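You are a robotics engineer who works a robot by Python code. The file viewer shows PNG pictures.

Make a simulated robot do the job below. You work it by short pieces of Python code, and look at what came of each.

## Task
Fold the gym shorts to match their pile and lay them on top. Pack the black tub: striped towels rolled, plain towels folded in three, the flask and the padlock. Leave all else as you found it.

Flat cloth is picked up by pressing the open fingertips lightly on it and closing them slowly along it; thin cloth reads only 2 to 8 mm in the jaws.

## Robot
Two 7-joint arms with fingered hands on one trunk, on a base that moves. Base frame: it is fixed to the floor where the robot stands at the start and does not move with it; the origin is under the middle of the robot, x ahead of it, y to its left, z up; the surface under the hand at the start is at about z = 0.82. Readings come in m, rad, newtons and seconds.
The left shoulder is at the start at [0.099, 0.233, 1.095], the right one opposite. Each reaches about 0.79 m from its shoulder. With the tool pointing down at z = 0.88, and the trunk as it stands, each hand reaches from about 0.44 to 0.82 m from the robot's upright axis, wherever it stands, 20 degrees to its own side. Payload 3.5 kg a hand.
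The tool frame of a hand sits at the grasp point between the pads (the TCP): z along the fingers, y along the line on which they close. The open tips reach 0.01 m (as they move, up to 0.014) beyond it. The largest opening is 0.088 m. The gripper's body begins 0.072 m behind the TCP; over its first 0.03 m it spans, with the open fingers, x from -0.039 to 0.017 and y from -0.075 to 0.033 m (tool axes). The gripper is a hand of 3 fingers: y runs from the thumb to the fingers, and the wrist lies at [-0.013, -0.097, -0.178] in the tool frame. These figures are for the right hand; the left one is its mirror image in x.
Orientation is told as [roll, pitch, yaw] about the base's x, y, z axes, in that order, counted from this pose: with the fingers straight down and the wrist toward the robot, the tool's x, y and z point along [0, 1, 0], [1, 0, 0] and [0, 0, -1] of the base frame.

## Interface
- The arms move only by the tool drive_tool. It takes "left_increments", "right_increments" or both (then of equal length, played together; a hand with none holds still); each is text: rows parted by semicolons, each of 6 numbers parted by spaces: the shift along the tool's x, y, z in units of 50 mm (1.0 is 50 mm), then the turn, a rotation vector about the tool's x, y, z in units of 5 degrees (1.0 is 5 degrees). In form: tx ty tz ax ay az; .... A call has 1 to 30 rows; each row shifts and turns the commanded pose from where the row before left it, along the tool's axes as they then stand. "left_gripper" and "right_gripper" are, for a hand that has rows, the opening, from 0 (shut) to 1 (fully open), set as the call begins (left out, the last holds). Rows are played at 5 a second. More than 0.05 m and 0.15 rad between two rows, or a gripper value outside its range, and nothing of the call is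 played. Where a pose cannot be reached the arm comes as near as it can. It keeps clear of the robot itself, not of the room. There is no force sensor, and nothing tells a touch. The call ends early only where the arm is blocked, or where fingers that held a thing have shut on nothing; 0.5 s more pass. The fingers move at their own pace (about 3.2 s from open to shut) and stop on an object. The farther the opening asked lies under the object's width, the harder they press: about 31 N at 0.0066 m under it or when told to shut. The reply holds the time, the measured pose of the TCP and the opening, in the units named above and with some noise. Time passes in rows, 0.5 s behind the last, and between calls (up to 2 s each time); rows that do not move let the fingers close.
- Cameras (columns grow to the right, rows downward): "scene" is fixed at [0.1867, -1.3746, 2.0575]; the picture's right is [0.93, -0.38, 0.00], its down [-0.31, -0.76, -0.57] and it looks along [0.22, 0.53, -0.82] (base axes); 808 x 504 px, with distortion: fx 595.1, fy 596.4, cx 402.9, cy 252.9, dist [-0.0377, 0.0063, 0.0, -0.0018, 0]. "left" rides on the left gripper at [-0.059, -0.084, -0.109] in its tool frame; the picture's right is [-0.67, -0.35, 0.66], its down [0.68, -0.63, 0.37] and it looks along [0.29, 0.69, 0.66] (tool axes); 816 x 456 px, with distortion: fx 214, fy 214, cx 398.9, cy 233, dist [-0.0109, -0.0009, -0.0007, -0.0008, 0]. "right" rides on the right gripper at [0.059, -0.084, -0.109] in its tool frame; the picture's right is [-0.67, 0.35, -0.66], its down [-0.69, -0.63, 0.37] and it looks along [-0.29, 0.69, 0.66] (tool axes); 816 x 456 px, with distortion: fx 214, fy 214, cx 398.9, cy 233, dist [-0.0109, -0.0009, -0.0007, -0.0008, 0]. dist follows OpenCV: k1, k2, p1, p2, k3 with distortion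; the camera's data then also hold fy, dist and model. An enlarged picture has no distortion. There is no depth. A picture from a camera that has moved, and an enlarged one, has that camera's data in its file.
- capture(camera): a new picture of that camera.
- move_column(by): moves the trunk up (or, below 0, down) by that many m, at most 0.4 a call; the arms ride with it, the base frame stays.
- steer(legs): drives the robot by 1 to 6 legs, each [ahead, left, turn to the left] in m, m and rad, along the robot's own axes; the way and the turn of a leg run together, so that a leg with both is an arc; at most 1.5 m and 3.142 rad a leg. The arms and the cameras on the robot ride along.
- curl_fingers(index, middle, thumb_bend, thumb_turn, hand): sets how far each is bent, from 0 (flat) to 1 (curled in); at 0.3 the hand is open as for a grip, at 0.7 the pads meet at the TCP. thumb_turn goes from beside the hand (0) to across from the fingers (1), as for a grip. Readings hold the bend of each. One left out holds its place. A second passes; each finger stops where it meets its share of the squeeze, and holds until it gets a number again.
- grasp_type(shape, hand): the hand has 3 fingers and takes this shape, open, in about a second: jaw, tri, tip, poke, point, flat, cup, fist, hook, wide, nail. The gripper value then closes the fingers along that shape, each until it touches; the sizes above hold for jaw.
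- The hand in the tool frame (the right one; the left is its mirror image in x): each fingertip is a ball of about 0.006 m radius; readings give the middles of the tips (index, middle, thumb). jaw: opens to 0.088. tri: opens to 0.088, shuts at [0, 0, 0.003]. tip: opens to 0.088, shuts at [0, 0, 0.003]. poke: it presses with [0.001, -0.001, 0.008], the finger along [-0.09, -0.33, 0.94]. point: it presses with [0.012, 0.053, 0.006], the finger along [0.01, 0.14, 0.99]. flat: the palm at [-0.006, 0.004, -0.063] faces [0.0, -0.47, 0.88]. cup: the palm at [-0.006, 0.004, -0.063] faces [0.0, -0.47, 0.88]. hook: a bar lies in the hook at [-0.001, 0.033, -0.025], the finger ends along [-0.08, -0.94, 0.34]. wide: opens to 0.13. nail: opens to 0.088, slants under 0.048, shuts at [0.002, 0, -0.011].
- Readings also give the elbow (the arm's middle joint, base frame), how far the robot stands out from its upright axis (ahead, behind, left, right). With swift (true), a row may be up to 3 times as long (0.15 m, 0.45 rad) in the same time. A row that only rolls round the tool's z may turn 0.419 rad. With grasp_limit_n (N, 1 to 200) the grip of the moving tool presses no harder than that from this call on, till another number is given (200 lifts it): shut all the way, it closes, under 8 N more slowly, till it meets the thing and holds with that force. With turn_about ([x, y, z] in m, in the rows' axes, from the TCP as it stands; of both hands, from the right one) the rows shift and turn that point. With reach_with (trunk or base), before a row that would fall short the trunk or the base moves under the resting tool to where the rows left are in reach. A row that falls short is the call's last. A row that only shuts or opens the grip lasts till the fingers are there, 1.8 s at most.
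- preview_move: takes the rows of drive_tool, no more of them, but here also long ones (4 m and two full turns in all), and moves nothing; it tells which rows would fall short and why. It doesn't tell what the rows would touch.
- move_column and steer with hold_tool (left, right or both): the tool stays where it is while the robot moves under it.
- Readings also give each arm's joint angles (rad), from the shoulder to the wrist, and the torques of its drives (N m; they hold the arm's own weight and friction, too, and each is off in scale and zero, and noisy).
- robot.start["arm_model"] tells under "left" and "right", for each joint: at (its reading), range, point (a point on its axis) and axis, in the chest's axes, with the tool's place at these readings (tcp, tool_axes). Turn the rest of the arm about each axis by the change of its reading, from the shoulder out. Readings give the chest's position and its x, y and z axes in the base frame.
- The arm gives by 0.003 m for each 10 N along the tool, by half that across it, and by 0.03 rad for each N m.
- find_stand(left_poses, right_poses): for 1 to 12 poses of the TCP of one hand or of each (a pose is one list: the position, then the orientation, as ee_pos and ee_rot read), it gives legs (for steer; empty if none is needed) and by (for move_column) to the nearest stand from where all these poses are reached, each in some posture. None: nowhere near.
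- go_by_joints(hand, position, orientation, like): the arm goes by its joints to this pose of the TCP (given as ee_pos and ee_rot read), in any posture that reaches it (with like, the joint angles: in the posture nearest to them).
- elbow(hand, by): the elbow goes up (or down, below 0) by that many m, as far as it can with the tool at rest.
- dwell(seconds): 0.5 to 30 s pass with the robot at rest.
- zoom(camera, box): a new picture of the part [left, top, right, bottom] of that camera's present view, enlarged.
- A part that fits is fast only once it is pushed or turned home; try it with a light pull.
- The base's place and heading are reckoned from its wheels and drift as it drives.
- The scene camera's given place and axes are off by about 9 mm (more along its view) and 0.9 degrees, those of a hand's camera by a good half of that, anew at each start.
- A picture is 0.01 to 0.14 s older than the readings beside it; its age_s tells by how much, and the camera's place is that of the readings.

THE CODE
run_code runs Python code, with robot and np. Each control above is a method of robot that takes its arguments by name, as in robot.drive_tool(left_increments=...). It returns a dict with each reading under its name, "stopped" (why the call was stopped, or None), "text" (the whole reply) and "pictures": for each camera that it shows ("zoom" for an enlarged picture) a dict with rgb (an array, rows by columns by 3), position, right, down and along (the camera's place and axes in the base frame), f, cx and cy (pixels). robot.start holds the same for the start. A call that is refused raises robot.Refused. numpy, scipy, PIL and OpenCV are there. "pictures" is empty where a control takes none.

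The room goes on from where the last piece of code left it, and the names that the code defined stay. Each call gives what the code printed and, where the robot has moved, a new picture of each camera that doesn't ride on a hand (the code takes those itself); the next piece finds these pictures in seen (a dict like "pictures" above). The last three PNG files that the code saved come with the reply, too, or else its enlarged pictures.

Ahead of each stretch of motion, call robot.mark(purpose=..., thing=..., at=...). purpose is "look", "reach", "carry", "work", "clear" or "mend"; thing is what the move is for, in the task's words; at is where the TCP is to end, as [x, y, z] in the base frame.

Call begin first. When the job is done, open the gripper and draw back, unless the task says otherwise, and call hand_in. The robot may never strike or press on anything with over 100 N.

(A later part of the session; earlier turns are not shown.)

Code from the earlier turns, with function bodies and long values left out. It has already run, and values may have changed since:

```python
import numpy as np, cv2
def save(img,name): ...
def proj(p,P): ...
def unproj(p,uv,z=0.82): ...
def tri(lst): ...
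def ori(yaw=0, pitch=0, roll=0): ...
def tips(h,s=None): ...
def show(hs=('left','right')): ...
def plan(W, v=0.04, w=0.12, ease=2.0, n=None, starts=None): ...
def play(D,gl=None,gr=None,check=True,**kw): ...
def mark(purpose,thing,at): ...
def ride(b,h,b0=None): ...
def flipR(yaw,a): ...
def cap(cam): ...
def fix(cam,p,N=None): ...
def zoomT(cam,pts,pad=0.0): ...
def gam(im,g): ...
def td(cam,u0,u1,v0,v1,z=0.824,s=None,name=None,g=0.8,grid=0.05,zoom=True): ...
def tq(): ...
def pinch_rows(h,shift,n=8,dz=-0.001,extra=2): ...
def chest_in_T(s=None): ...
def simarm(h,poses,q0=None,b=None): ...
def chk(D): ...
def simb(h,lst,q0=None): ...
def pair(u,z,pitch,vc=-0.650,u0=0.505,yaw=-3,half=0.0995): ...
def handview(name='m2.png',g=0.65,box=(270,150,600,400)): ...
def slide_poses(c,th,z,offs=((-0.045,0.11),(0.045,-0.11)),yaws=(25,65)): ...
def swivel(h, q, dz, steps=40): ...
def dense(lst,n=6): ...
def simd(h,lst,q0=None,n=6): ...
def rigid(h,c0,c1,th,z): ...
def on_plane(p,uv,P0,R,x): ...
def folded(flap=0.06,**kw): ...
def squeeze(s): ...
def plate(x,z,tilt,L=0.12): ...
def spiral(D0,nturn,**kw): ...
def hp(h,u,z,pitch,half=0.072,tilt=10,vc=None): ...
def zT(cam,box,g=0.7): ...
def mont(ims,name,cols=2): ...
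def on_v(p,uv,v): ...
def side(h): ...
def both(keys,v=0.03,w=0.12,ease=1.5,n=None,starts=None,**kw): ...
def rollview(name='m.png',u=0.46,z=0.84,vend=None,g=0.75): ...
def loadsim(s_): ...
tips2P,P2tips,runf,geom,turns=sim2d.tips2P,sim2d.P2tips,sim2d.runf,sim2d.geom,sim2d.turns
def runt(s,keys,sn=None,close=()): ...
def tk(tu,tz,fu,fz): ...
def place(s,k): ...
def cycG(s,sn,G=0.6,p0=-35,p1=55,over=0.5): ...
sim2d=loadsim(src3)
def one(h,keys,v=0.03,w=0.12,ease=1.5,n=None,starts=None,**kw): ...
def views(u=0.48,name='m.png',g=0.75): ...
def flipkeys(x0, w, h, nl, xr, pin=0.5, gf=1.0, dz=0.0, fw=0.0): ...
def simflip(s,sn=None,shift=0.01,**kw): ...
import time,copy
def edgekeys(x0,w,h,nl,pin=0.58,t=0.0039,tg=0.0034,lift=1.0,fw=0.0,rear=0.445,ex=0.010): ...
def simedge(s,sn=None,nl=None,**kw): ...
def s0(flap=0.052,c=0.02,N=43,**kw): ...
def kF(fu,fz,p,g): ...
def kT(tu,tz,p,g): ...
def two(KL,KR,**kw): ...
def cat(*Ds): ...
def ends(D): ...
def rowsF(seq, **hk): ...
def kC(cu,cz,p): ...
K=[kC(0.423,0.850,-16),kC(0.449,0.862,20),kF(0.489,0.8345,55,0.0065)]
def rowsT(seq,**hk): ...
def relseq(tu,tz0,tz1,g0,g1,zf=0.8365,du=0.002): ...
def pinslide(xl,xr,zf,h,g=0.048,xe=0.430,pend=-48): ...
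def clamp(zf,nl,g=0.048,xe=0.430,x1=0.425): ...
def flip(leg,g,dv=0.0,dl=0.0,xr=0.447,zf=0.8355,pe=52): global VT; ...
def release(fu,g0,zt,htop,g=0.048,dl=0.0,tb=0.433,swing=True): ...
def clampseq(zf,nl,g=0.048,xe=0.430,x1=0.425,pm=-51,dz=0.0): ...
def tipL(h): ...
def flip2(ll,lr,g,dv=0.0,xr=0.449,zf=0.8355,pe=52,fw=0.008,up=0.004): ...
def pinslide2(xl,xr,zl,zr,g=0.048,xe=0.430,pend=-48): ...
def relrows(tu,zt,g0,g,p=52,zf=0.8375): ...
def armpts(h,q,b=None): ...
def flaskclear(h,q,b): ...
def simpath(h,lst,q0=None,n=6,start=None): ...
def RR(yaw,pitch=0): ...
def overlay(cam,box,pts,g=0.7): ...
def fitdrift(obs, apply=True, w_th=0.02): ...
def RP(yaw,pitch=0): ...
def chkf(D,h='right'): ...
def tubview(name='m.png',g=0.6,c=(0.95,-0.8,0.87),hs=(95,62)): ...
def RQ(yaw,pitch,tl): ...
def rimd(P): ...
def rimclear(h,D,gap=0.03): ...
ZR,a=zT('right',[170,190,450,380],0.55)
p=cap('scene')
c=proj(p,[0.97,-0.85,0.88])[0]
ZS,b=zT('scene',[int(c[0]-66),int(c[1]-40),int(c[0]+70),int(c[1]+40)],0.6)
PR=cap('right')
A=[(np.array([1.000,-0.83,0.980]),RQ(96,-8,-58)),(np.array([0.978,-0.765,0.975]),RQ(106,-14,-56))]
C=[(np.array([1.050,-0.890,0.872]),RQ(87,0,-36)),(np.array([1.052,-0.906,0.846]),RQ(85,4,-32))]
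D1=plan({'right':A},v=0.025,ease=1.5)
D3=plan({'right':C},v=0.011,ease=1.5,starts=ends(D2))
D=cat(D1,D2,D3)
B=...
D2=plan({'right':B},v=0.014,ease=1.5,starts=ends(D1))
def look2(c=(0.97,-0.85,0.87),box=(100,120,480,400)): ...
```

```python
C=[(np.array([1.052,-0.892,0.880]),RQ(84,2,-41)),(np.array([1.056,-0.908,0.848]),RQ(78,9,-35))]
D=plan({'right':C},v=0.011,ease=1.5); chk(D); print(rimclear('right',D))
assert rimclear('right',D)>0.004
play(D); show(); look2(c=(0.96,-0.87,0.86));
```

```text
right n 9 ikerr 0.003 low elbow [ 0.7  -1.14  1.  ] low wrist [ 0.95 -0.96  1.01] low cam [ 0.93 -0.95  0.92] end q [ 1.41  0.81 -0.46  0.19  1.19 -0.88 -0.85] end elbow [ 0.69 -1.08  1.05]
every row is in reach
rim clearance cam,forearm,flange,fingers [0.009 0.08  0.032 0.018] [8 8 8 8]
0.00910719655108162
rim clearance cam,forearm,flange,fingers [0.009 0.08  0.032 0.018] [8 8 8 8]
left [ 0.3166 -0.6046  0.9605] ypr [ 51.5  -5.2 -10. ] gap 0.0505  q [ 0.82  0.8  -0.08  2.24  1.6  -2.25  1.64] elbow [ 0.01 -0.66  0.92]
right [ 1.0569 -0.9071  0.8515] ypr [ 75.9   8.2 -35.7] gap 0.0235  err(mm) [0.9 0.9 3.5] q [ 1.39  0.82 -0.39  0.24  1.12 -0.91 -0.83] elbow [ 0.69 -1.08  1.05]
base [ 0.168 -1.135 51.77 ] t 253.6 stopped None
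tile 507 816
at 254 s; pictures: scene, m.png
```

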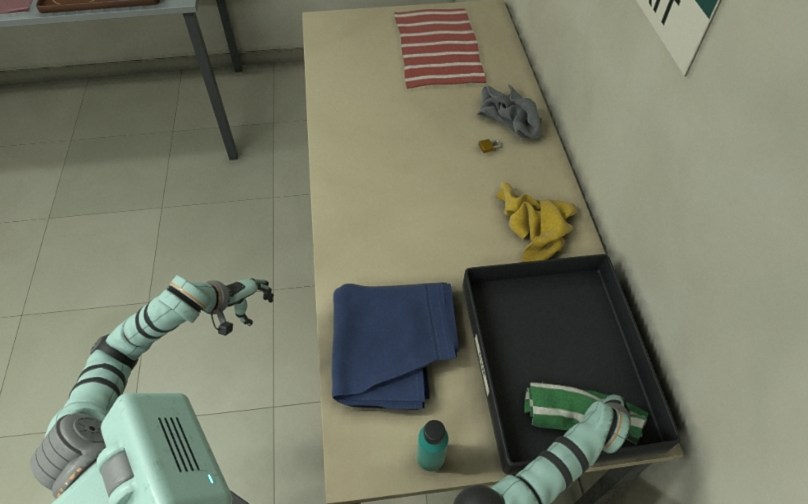

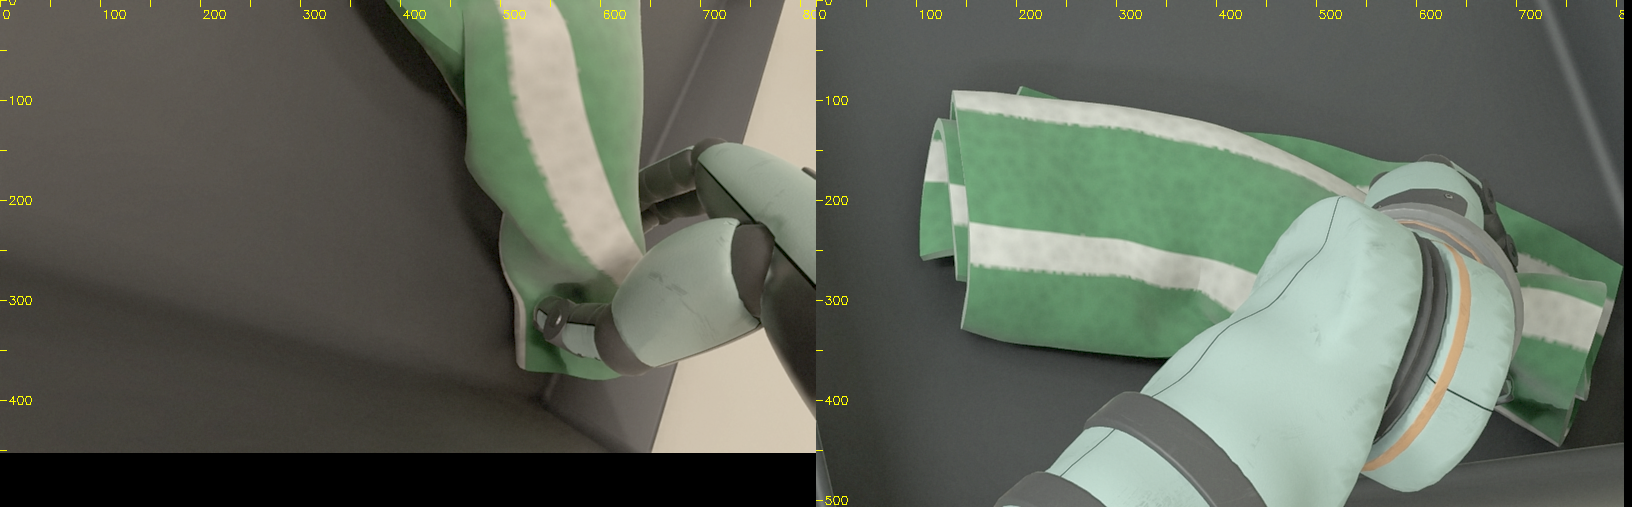

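```python
D1=plan({'right':[(np.array([1.050,-0.902,0.853]),RQ(78,8,-35))]},n=9)
D2=plan({'right':[(np.array([1.025,-0.895,0.905]),RQ(78,6,-32)),(np.array([0.96,-0.872,0.945]),RQ(76,2,-20)),(np.array([0.915,-0.855,0.935]),RQ(76,0,-12))]},v=0.025,ease=1.5,starts=ends(D1))
D=cat(D1,D2); chk(D); chkf(D); assert rimclear('right',D,gap=0.08)>0.002
play(D1,gr=0.080/0.13); play(D2,gr=0.105/0.13); show()
td('right',0.77,1.15,-1.0,-0.74,z=0.85,s=2200,g=0.6,name='t0.png'); look2(c=(0.96,-0.87,0.86),box=(60,40,560,440));
```

```text
right n 18 ikerr 0.047 low elbow [ 0.69 -1.08  1.05] low wrist [ 0.94 -0.96  1.01] low cam [ 0.93 -0.95  0.92] end q [ 1.68  0.76 -0.25  0.06  1.36 -1.47 -0.51] end elbow [ 0.67 -1.05  1.13]
every row is in reach
flask clearance [0.1  0.09 0.09 0.09 0.11 0.12]
rim clearance cam,forearm,flange,fingers [0.009 0.08  0.033 0.003] [0 0 0 0]
left [ 0.3169 -0.6044  0.9606] ypr [ 51.5  -5.2 -10. ] gap 0.0505  q [ 0.82  0.81 -0.08  2.24  1.6  -2.25  1.64] elbow [ 0.01 -0.66  0.92]
right [ 0.913  -0.8575  0.9368] ypr [ 76.6  -0.3 -12.4] gap 0.1041  err(mm) [-2.  -2.5  1.8] q [ 1.11  1.01 -0.28  1.19  1.52 -1.54  0.09] elbow [ 0.71 -1.17  1.02]
base [ 0.168 -1.135 51.77 ] t 259.7 stopped None
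tile 507 816
at 260 s; pictures: scene, t0.png, m.png
```

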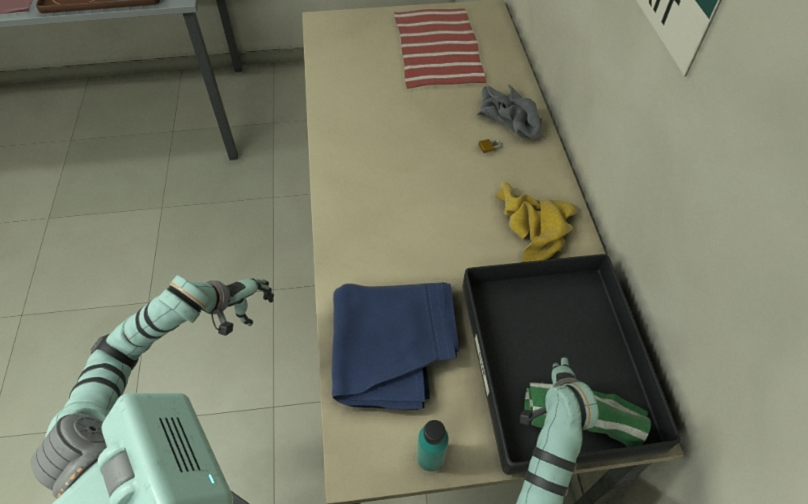

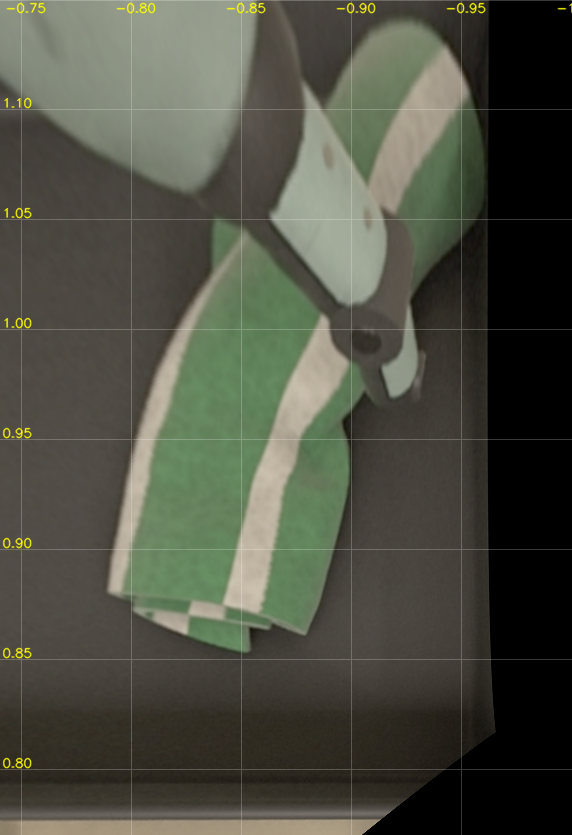

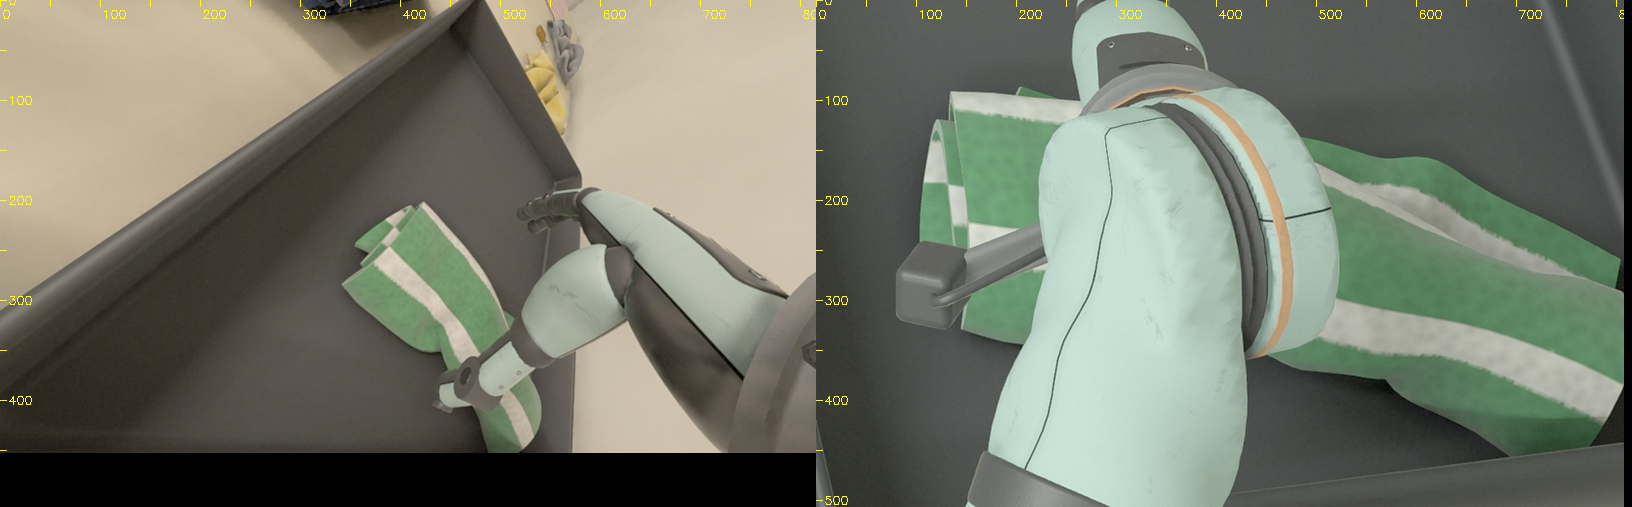

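```python
def flatroll(ky=60.,hard=0.5,c=0.02):
    s=s0(0.058,c=c,ky=ky,hard=hard)
    for nl in (2,3,4,5): simedge(s,None,nl,ex=0.016)
    s.xe=-9; return s
sn=[]; base={}
for ky,hard in ((60,0.5),(22,0.3)):
    s=flatroll(ky,hard); base[ky]=s; x0,x1,h=geom(s); print(np.round([x0,x1-x0,h,turns(s),s.X[-1,0]-x1],3))
    for mode in ('plain','rot40','arc'):
        s=copy.deepcopy(base[ky]); xc=(x0+x1)/2
        P=tips2P(x0-0.012,0.012,x1+0.012,0.012); s.P=P+[0,0.05,0,0]; s.H=None; sim2d.runf(s,[(0.4,*P)])
        if mode=='plain': K=[(xc-0.021,0.016,xc+0.021,0.016),(xc-0.05,0.016,xc+0.05,0.016)]
        if mode=='rot40': K=[(xc-0.021,0.014,xc+0.021,0.016),(xc-0.016-0.03,0.043,xc+0.016-0.03,0.016),(xc-0.05-0.03,0.04,xc+0.045-0.03,0.014)]
        if mode=='arc': K=[(x0+0.012,0.026,x1+0.002,0.0105),(x1-0.040,0.038,x1-0.004,0.0105),(x1-0.07,0.045,x1+0.012,0.014)]
        sim2d.runt(s,K,sn)
        if mode=='plain': sn.append((s.X.copy(),None))
        P=s.P.copy(); sim2d.runf(s,[(0.5,P[0],P[1]+0.07,P[2],P[3]),(0.8,P[0],P[1]+0.08,P[2],P[3])]); sn.append((s.X.copy(),None))
        a,b,h2=geom(s); print(ky,mode,np.round([b-a,h2,turns(s),s.X[-1,0]-b],3))
save(sim2d.draw(sn,cols=8,S=1400,w=0.17,h=0.10),'m.png')
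```

```text
[ 0.46   0.088  0.036  2.528 -0.053]
60 plain [ 0.075  0.041  2.607 -0.038]
60 rot40 [ 0.089  0.039  2.688 -0.086]
60 arc [ 0.083  0.039  2.332 -0.051]
[0.444 0.078 0.037 2.482 0.019]
22 plain [0.063 0.042 2.427 0.03 ]
22 rot40 [ 0.078  0.04   2.493 -0.006]
22 arc [0.076 0.043 2.998 0.002]
at 260 s; pictures: m.png
```

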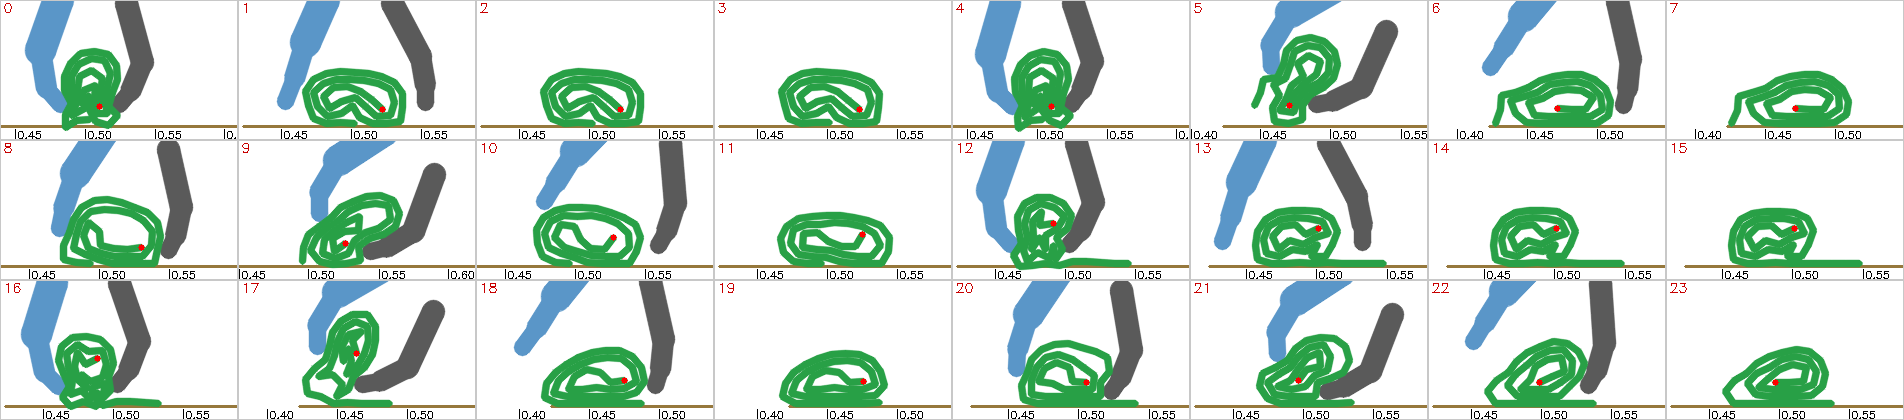

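```python
D1=plan({'right':[(np.array([0.913,-0.847,0.88]),RQ(77,-2,-12)),(np.array([0.913,-0.846,0.8385]),RQ(77,-3,-12))]},v=0.018,ease=1.3)
D2=plan({'right':[(np.array([0.913,-0.848,0.8425]),RQ(77,0,-12))]},n=10,starts=ends(D1))
D3=plan({'right':[(np.array([0.893,-0.882,0.848]),RQ(84,12,-12)),(np.array([0.874,-0.914,0.850]),RQ(92,24,-12))]},v=0.012,w=0.08,ease=1.5,starts=ends(D2))
D=cat(D1,D2,D3); chk(D); chkf(D); assert rimclear('right',D,gap=0.045)>0.004
mark('mend','green striped towel',[0.874,-0.914,0.85])
play(D1); print(tips('right').round(3)); play(D2,gr=0.048/0.13); play(D3); show(); print(tips('right').round(3)); look2(c=(0.95,-0.87,0.86),box=(60,40,560,440));
```

```text
right n 26 ikerr 0.000 low elbow [ 0.69 -1.17  0.97] low wrist [ 0.86 -0.94  1.01] low cam [ 0.81 -0.91  0.93] end q [ 1.05  1.   -0.42  1.19  1.68 -1.84 -0.08] end elbow [ 0.7  -1.17  1.  ]
every row is in reach
flask clearance [0.13 0.12 0.11 0.11 0.11 0.11 0.11 0.11 0.11]
rim clearance cam,forearm,flange,fingers [0.026 0.07  0.05  0.012] [ 6  6 25 25]
[[ 0.918 -0.791  0.845]
 [ 0.932 -0.792  0.846]
 [ 0.899 -0.906  0.839]]
left [ 0.3169 -0.6044  0.9606] ypr [ 51.5  -5.2 -10. ] gap 0.0505  q [ 0.82  0.81 -0.08  2.24  1.6  -2.25  1.64] elbow [ 0.01 -0.66  0.92]
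right [ 0.8729 -0.9159  0.8513] ypr [ 94.9  23.8 -11.9] gap 0.0244  err(mm) [-1.1 -1.9  1.3] q [ 1.04  1.02 -0.42  1.23  1.69 -1.84 -0.06] elbow [ 0.7  -1.18  1.  ]
base [ 0.168 -1.135 51.77 ] t 266.4 stopped None
[[ 0.867 -0.903  0.84 ]
 [ 0.882 -0.899  0.842]
 [ 0.875 -0.936  0.857]]
tile 507 816
at 266 s; pictures: scene, m.png
```

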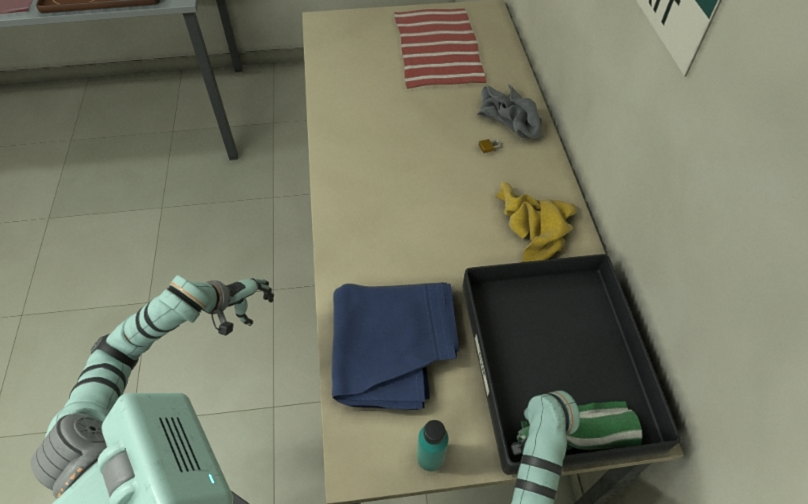

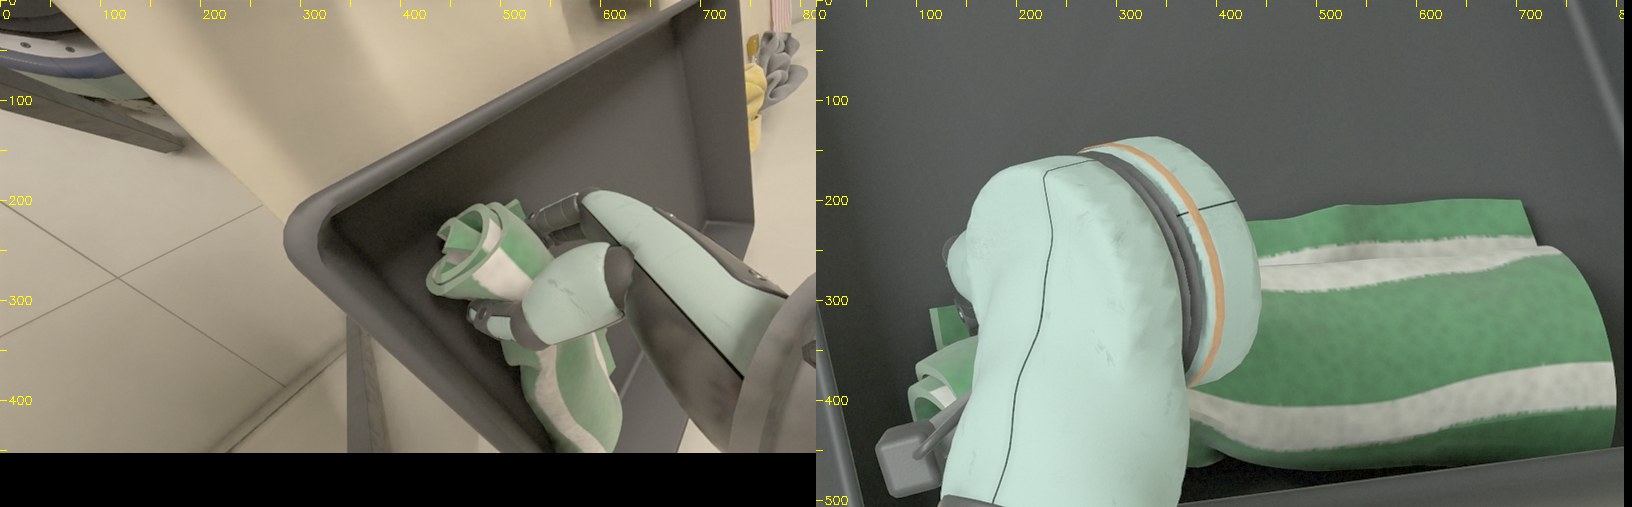

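```python
D1=plan({'right':[(np.array([0.874,-0.903,0.853]),RQ(92,12,-12))]},n=9)
D2=plan({'right':[(np.array([0.885,-0.903,0.915]),RQ(90,6,-14)),(np.array([0.945,-0.905,0.945]),RQ(90,0,-22)),(np.array([0.985,-0.905,0.93]),RQ(90,-2,-28))]},v=0.025,ease=1.5,starts=ends(D1))
D=cat(D1,D2); chk(D); chkf(D); assert rimclear('right',D,gap=0.07)>0.002
play(cat(D1,D2),gr=0.082/0.13); show()
td('right',0.77,1.15,-1.0,-0.74,z=0.85,s=2200,g=0.6,name='t0.png'); look2(c=(0.96,-0.87,0.86),box=(0,0,520,420));
```

```text
right n 18 ikerr 0.000 low elbow [ 0.7  -1.2   0.98] low wrist [ 0.85 -0.96  1.05] low cam [ 0.8  -0.97  0.96] end q [ 1.03  1.03 -0.14  1.04  1.49 -1.33 -0.57] end elbow [ 0.71 -1.19  1.01]
every row is in reach
flask clearance [0.11 0.12 0.12 0.13 0.15 0.17]
rim clearance cam,forearm,flange,fingers [0.055 0.106 0.046 0.003] [8 8 8 0]
left [ 0.3169 -0.6046  0.9607] ypr [ 51.5  -5.2 -10. ] gap 0.0505  q [ 0.82  0.81 -0.08  2.24  1.6  -2.25  1.64] elbow [ 0.01 -0.66  0.92]
right [ 0.9835 -0.9062  0.932 ] ypr [ 90.9  -2.  -28.1] gap 0.0792  err(mm) [-1.5 -1.2  2. ] q [ 1.01  1.05 -0.14  1.07  1.52 -1.34 -0.56] elbow [ 0.71 -1.2   1.01]
base [ 0.168 -1.135 51.77 ] t 270.5 stopped None
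tile 507 816
at 270 s; pictures: scene, t0.png, m.png
```

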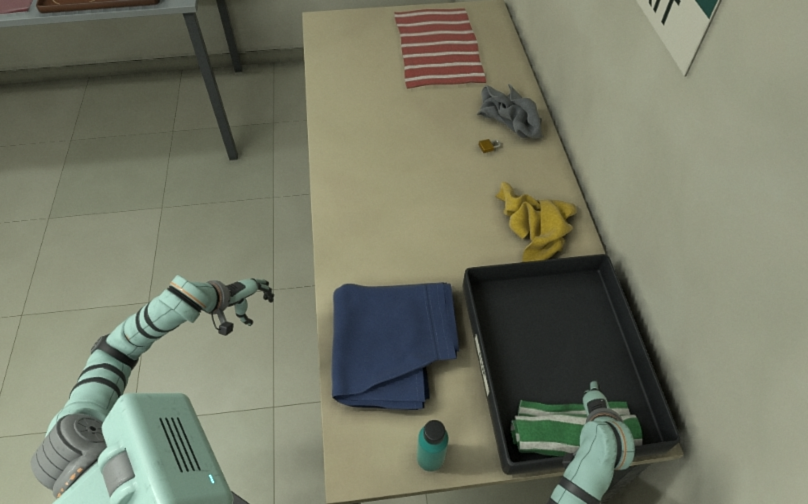

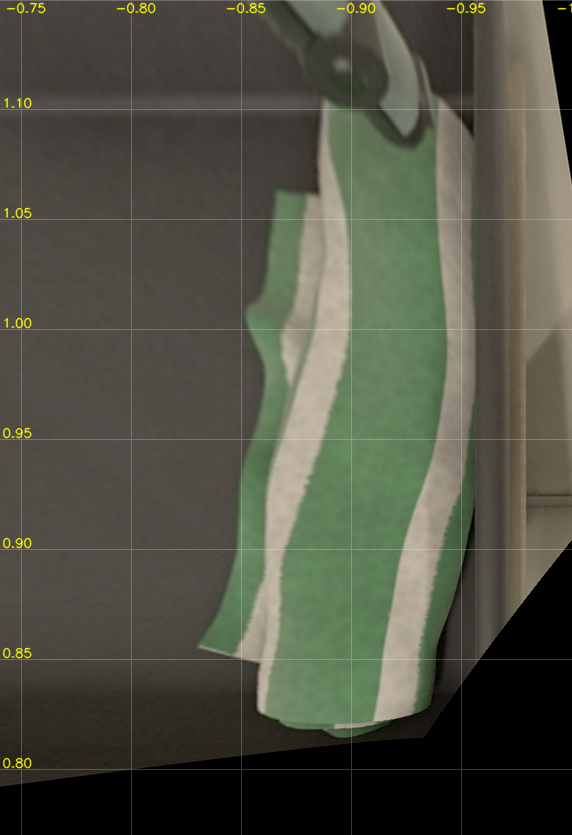

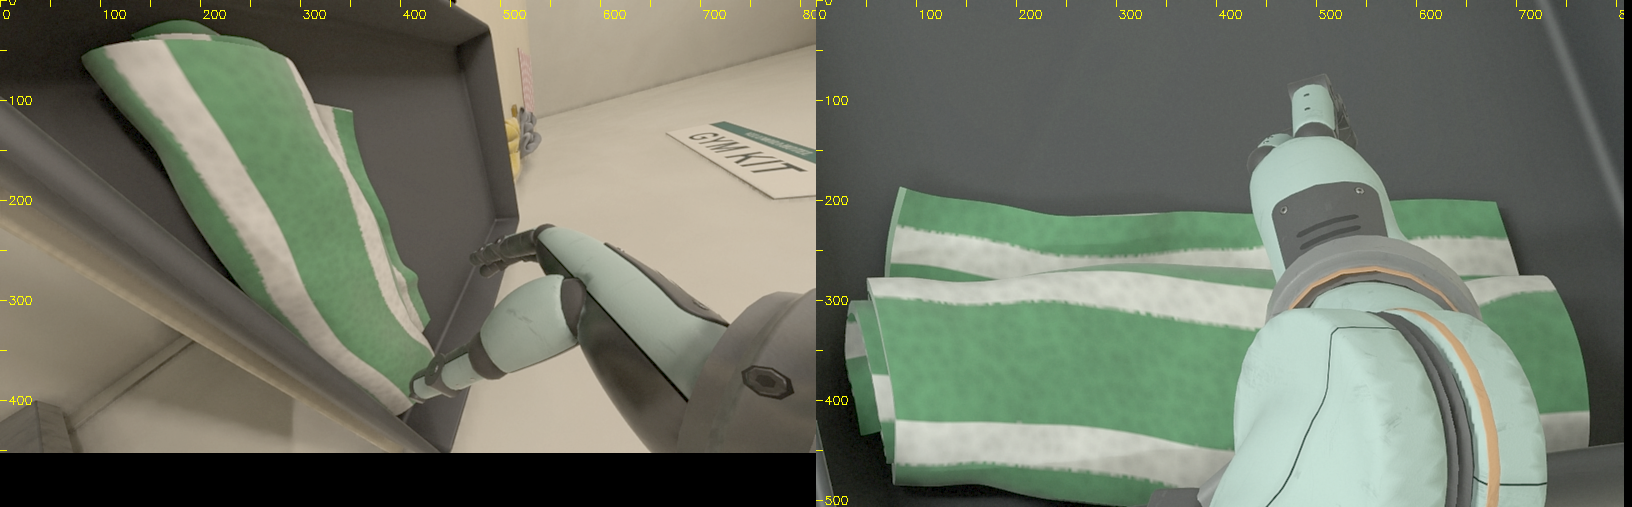

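```python
ZR,a=zT('right',[0,0,330,200],0.55)
p=cap('scene'); c=proj(p,[0.86,-0.89,0.86])[0]; ZS,b=zT('scene',[int(c[0]-36),int(c[1]-32),int(c[0]+50),int(c[1]+32)],0.6)
mont([a,b],'m.png')
```

```text
tile 507 816
at 270 s; pictures: m.png
```

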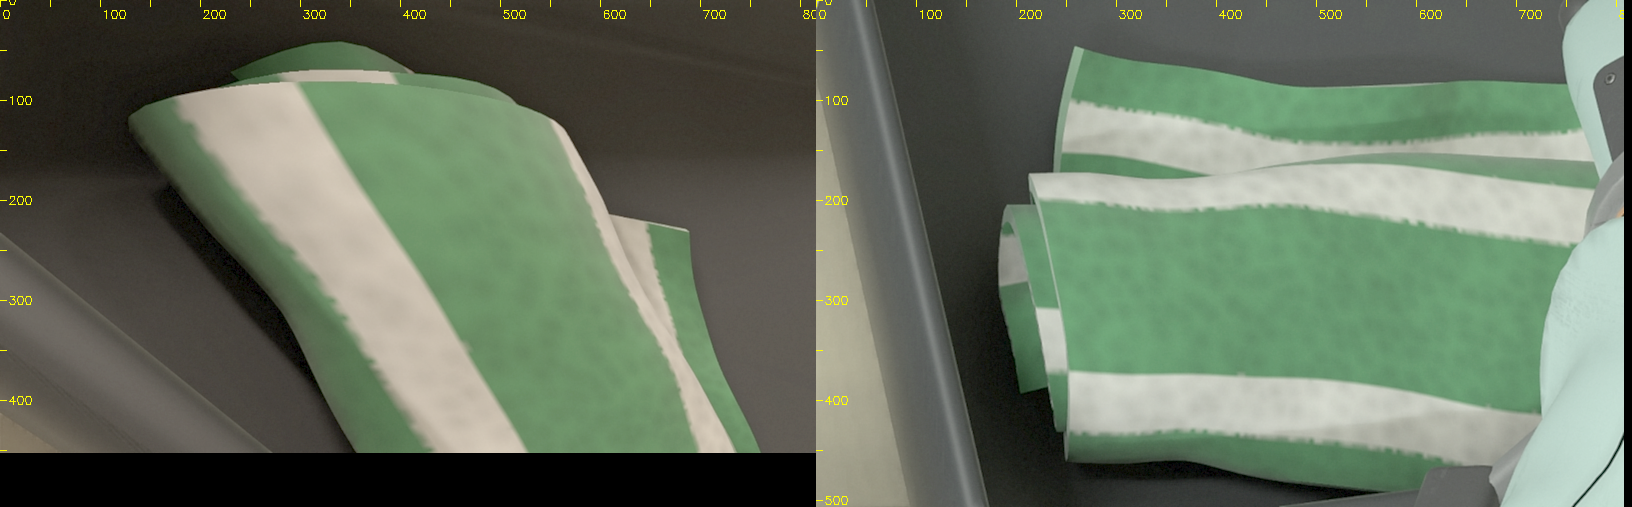

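```python
for a_,b_ in (([297,82],[253,371]),([174,97],[253,433]),([550,119],[222,197]),([688,231],[266,49])): print(tri([(ZR,a_),(ZS,b_)]))
def WP(v,z,roll,u=0.95,yaw=-5): return (np.array([u,v,z-0.008]),ori(yaw,0,roll))
S=[WP(-0.942,0.90,0),WP(-0.942,0.868,0),WP(-0.912,0.873,2),WP(-0.878,0.874,4),WP(-0.846,0.868,6),WP(-0.820,0.859,8)]
D1=plan({'right':[(np.array([0.965,-0.925,0.935]),ori(45,0,-12)),S[0]]},v=0.02,w=0.145,ease=1.5); D2=plan({'right':S[1:]},v=0.011,ease=1.5,starts=ends(D1))
D=cat(D1,D2); chk(D); chkf(D); rimclear('right',D,gap=0.13)
```

```text
(array([ 0.8264, -0.9163,  0.8621]), [0.0007, 0.0007])
(array([ 0.8254, -0.9284,  0.8501]), [0.0009, 0.0009])
(array([ 0.8295, -0.87  ,  0.8614]), [0.0005, 0.0005])
(array([ 0.8556, -0.8252,  0.8448]), [0.0005, 0.0005])
right n 30 ikerr 0.000 low elbow [ 0.7  -1.18  0.98] low wrist [ 0.85 -0.85  1.03] low cam [ 0.87 -0.77  0.97] end q [ 1.27  0.72 -0.45  0.76  0.83 -1.55  1.61] end elbow [ 0.67 -1.08  1.  ]
every row is in reach
flask clearance [0.17 0.17 0.16 0.14 0.12 0.11 0.11 0.09 0.07 0.05]
rim clearance cam,forearm,flange,fingers [0.09  0.083 0.033 0.006] [29 29 17 16]
at 270 s; pictures: scene
```

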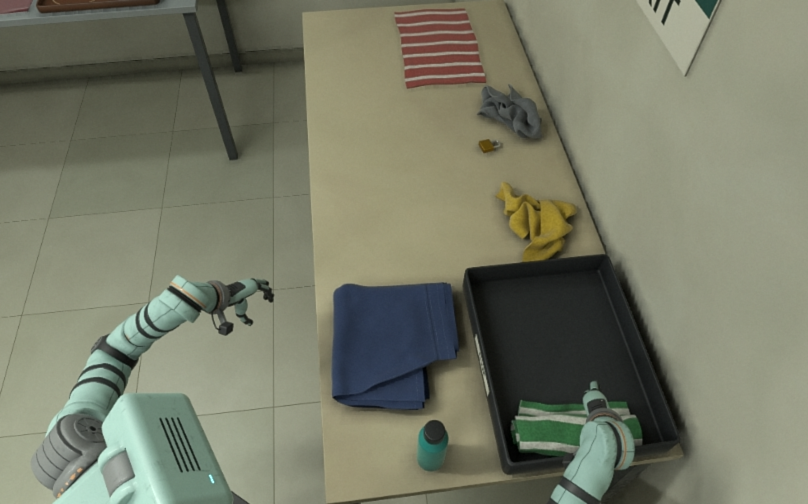

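```python
def WP(v,z,roll,u=0.953,yaw=-5): return (np.array([u,v,z-0.0115]),ori(yaw,-2,roll))
S=[WP(-0.934,0.905,-3),WP(-0.934,0.8625,-3),WP(-0.906,0.869,0),WP(-0.875,0.871,3),WP(-0.845,0.866,6),WP(-0.820,0.856,8)]
D1=plan({'right':[(np.array([0.965,-0.92,0.935]),ori(45,0,-14)),S[0]]},v=0.02,w=0.145,ease=1.5); D2=plan({'right':S[1:]},v=0.011,ease=1.5,starts=ends(D1))
D=cat(D1,D2); chk(D); chkf(D); assert rimclear('right',D,gap=0.13)>0.005
mark('mend','green striped towel',S[-1][0]); play(D1,gr=1.0); print(tips('right').round(4)); play(D2); show(); print(tips('right').round(4))
look2(c=(0.96,-0.86,0.86),box=(100,100,600,456));
```

```text
right n 31 ikerr 0.000 low elbow [ 0.69 -1.16  0.97] low wrist [ 0.85 -0.85  1.02] low cam [ 0.87 -0.86  0.95] end q [ 1.25  0.71 -0.44  0.77  0.78 -1.52  1.62] end elbow [ 0.67 -1.08  1.  ]
every row is in reach
flask clearance [0.17 0.16 0.15 0.13 0.11 0.1  0.1  0.09 0.07 0.06 0.04]
rim clearance cam,forearm,flange,fingers [0.082 0.075 0.028 0.015] [18 30 18 15]
[[ 1.0229 -0.9346  0.9095]
 [ 1.0204 -0.9489  0.9097]
 [ 0.8811 -0.9283  0.9054]]
left [ 0.3166 -0.6044  0.9606] ypr [ 51.5  -5.2 -10. ] gap 0.0505  q [ 0.82  0.81 -0.08  2.25  1.61 -2.25  1.64] elbow [ 0.01 -0.66  0.92]
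right [ 0.9515 -0.8213  0.8467] ypr [-4.7 -2.4  8. ] gap 0.1293  err(mm) [-1.5 -1.3  2.2] q [ 1.22  0.72 -0.39  0.85  0.76 -1.57  1.63] elbow [ 0.67 -1.08  0.99]
base [ 0.168 -1.135 51.77 ] t 277.7 stopped None
[[ 1.0221 -0.8233  0.8619]
 [ 1.0198 -0.8374  0.8593]
 [ 0.8803 -0.8169  0.8572]]
tile 507 816
at 278 s; pictures: scene, m.png
```

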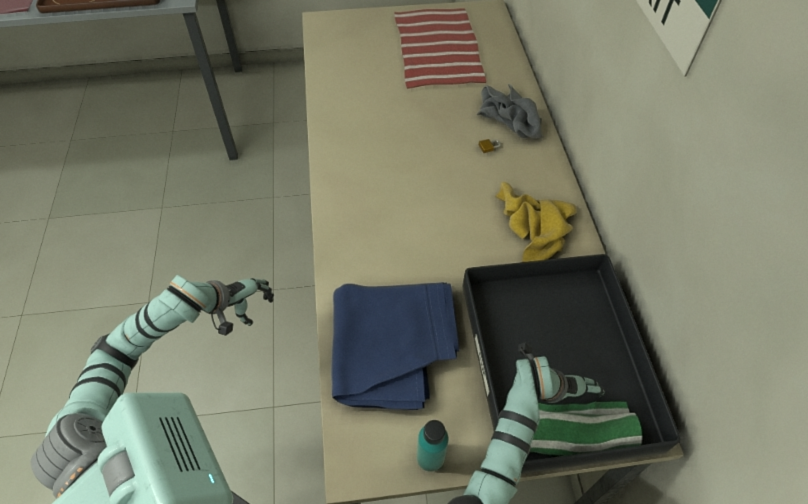

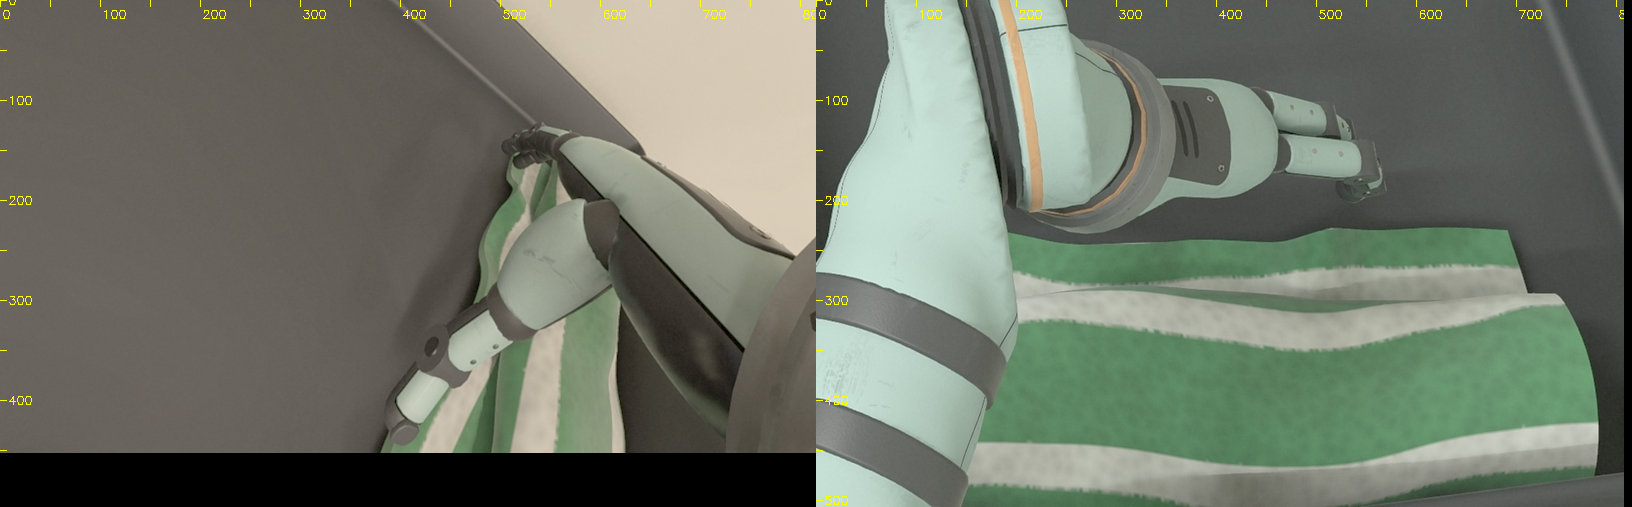

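```python
def WP(v,z,roll,u=0.953,yaw=-5): return (np.array([u,v,z-0.0135]),ori(yaw,-0.5,roll))
R1=[WP(-0.845,0.888,4),WP(-0.91,0.892,-1),WP(-0.938,0.878,-4),WP(-0.939,0.856,-4)]
S=[WP(-0.915,0.858,-2),WP(-0.885,0.860,1),WP(-0.862,0.860,4)]
D1=plan({'right':R1},v=0.02,ease=1.5); D2=plan({'right':S},v=0.010,ease=1.5,starts=ends(D1))
D=cat(D1,D2); chk(D); chkf(D); assert rimclear('right',D,gap=0.13)>0.005
play(D); show(); print(tips('right').round(4)); look2(c=(0.96,-0.86,0.86),box=(100,100,600,456));
```

```text
right n 20 ikerr 0.000 low elbow [ 0.69 -1.16  0.97] low wrist [ 0.85 -0.93  1.02] low cam [ 0.87 -0.87  0.95] end q [ 1.15  0.77 -0.34  0.92  0.83 -1.68  1.61] end elbow [ 0.68 -1.11  0.98]
every row is in reach
flask clearance [0.04 0.07 0.1  0.1  0.09 0.08 0.07]
rim clearance cam,forearm,flange,fingers [0.08  0.072 0.02  0.01 ] [ 9 18  9  9]
left [ 0.3167 -0.6042  0.9605] ypr [ 51.5  -5.2 -10. ] gap 0.0505  q [ 0.82  0.8  -0.08  2.24  1.6  -2.25  1.64] elbow [ 0.01 -0.66  0.92]
right [ 0.9513 -0.8632  0.8491] ypr [-4.5 -0.9  4.1] gap 0.1296  err(mm) [-1.7 -1.2  2.6] q [ 1.13  0.78 -0.32  0.99  0.84 -1.72  1.62] elbow [ 0.68 -1.11  0.98]
base [ 0.168 -1.135 51.77 ] t 282.1 stopped None
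[[ 1.0228 -0.8644  0.8637]
 [ 1.0199 -0.8785  0.8606]
 [ 0.8804 -0.8581  0.8615]]
tile 507 816
at 282 s; pictures: scene, m.png
```

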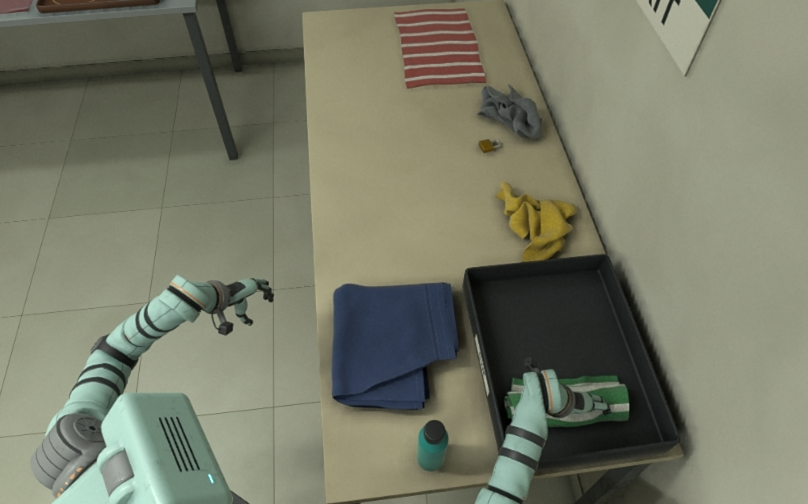

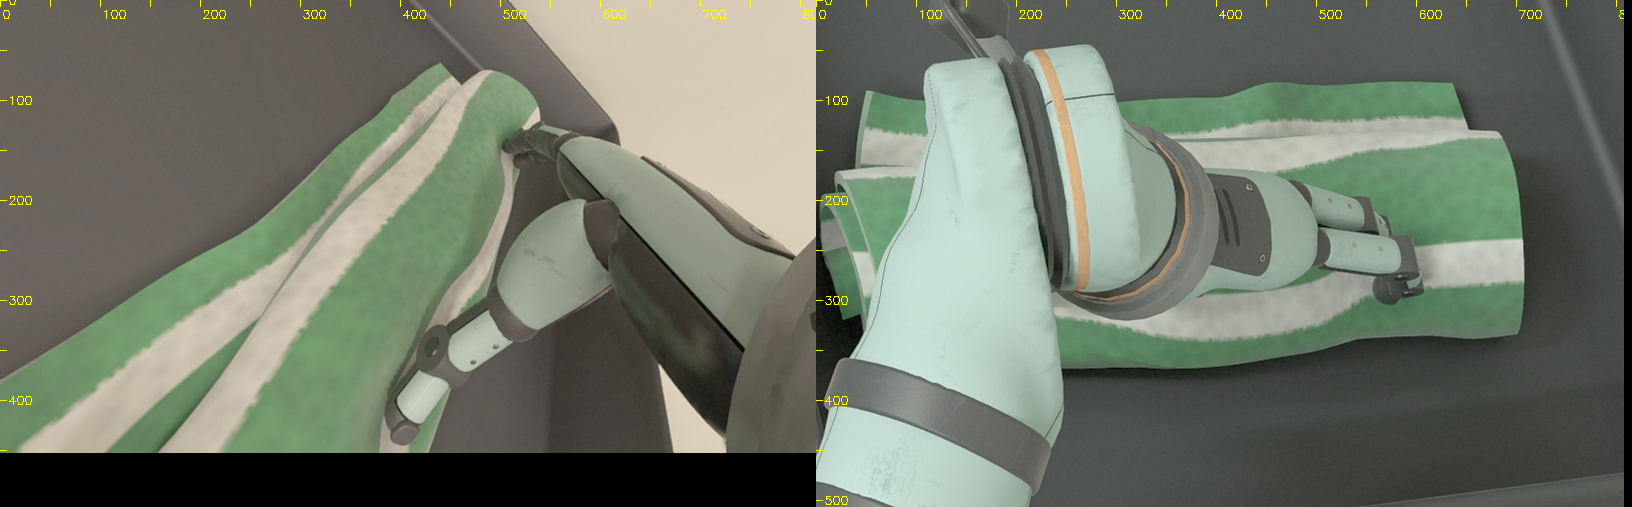

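```python
R1=[(np.array([0.951,-0.868,0.885]),ori(3,-1,2)),(np.array([0.94,-0.865,0.915]),ori(45,-8,-8)),(np.array([0.925,-0.865,0.915]),RQ(90,-22,-18))]
D=plan({'right':R1},v=0.02,w=0.145,ease=1.5); chk(D); chkf(D); assert rimclear('right',D,gap=0.11)>0.005
play(D,gr=0.095/0.13); show(); td('right',0.77,1.15,-1.0,-0.72,z=0.85,s=2200,g=0.6,name='t0.png'); look2(c=(0.94,-0.84,0.86),box=(0,40,520,440));
```

```text
right n 15 ikerr 0.000 low elbow [ 0.69 -1.23  0.97] low wrist [ 0.85 -0.88  1.03] low cam [ 0.84 -0.97  0.96] end q [ 0.81  1.03 -0.1   1.25  1.69 -1.02 -0.53] end elbow [ 0.69 -1.23  0.97]
every row is in reach
flask clearance [0.07 0.09 0.11 0.13 0.16]
rim clearance cam,forearm,flange,fingers [0.055 0.077 0.067 0.032] [14  0  0 14]
left [ 0.317  -0.6046  0.9607] ypr [ 51.5  -5.2 -10. ] gap 0.0505  q [ 0.82  0.8  -0.08  2.24  1.6  -2.25  1.64] elbow [ 0.01 -0.66  0.92]
right [ 0.9229 -0.8666  0.9172] ypr [ 90.7 -22.2 -18.5] gap 0.096  err(mm) [-2.1 -1.6  2.2] q [ 0.79  1.04 -0.09  1.29  1.69 -1.02 -0.52] elbow [ 0.69 -1.23  0.97]
base [ 0.168 -1.135 51.77 ] t 285.4 stopped None
tile 507 816
at 285 s; pictures: scene, t0.png, m.png
```

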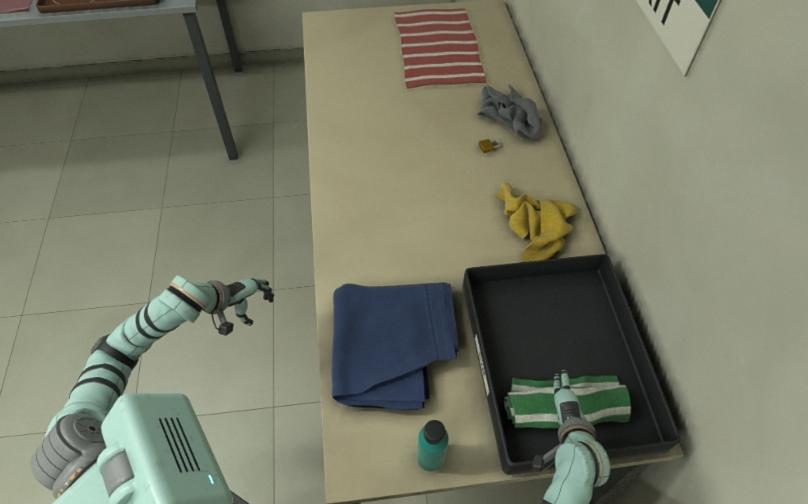

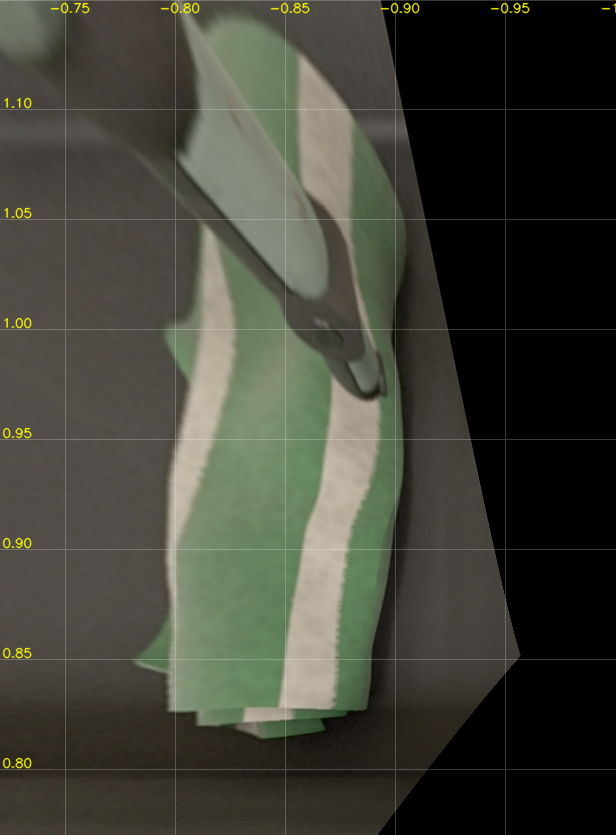

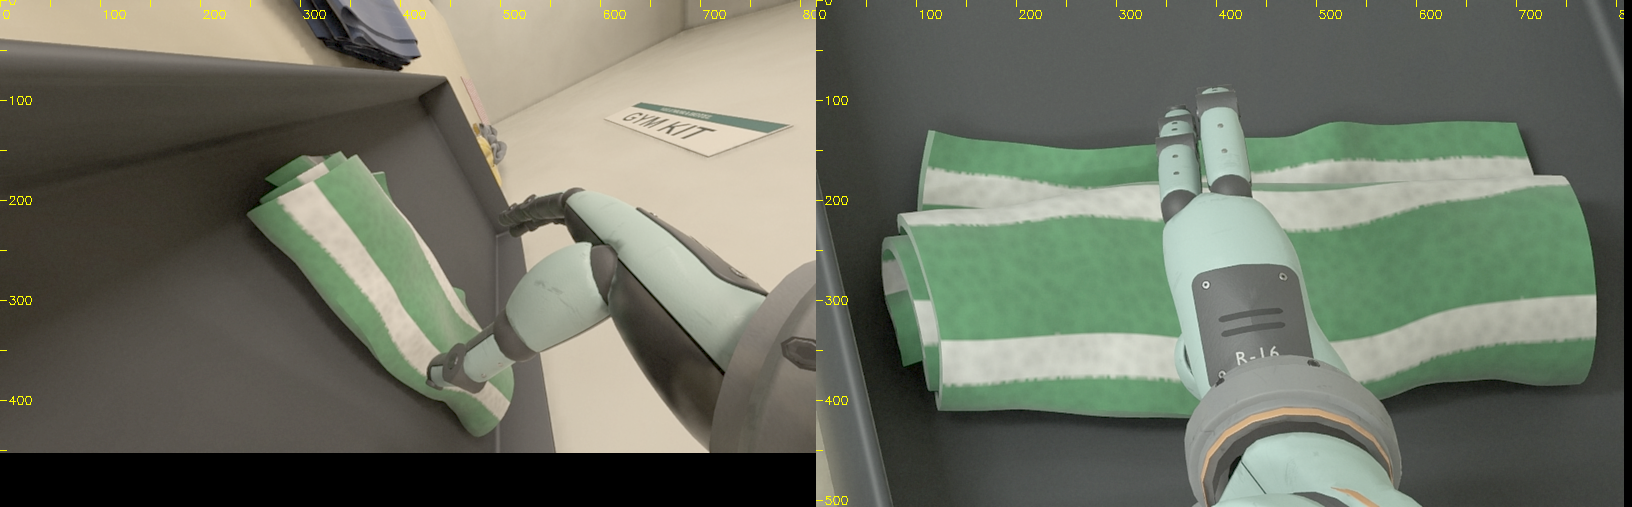

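```python
def vk(tv,tz,fv,fz,u=0.928,yaw=90,tl=-18):
    (c,z,p),g=tk(tv,tz,fv,fz); return (np.array([u,c,z]),RQ(yaw,p,tl))
D1=plan({'right':[vk(-0.916,0.862,-0.811,0.888),vk(-0.916,0.8335,-0.810,0.853)]},v=0.016,ease=1.3)
Ls=np.maximum(0.04,0.108-0.0055*np.arange(1,14)); D2={'right':[vk(-0.862-np.sqrt(L*L-0.0185**2)/2,0.834,-0.862+np.sqrt(L*L-0.0185**2)/2,0.8525) for L in Ls]}
C=[(np.array([0.930,-0.872,0.855]),RQ(90,-2,-18)),(np.array([0.934,-0.893,0.858]),RQ(90,24,-18)),(np.array([0.938,-0.915,0.856]),RQ(90,48,-18))]
D3=plan({'right':C},v=0.012,w=0.11,ease=1.5,starts=ends(D2))
D=cat(D1,D2,D3); chk(D); chkf(D); rimclear('right',D1,gap=0.096); rimclear('right',cat(D2,D3),gap=0.03)
```

```text
right n 33 ikerr 0.008 low elbow [ 0.67 -1.22  0.93] low wrist [ 0.89 -1.03  0.95] low cam [ 0.84 -0.98  0.88] end q [ 1.59  0.63 -0.72  0.07  1.27 -1.68 -0.58] end elbow [ 0.65 -1.01  1.08]
right hand would fall short: row 30 (row 30: the arm is stretched; short by 0.002 m and 0.052 rad; the last pose is in reach with the trunk moved by -0.15 m; with reach_with the robot looks for a place from which the rows are in reach)
flask clearance [0.17 0.15 0.15 0.15 0.15 0.16 0.17 0.16 0.13 0.11 0.07]
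rim clearance cam,forearm,flange,fingers [0.007 0.068 0.032 0.038] [5 5 5 3]
rim clearance cam,forearm,flange,fingers [-0.015  0.044 -0.001  0.024] [10 12 12 26]
at 285 s; pictures: scene
```

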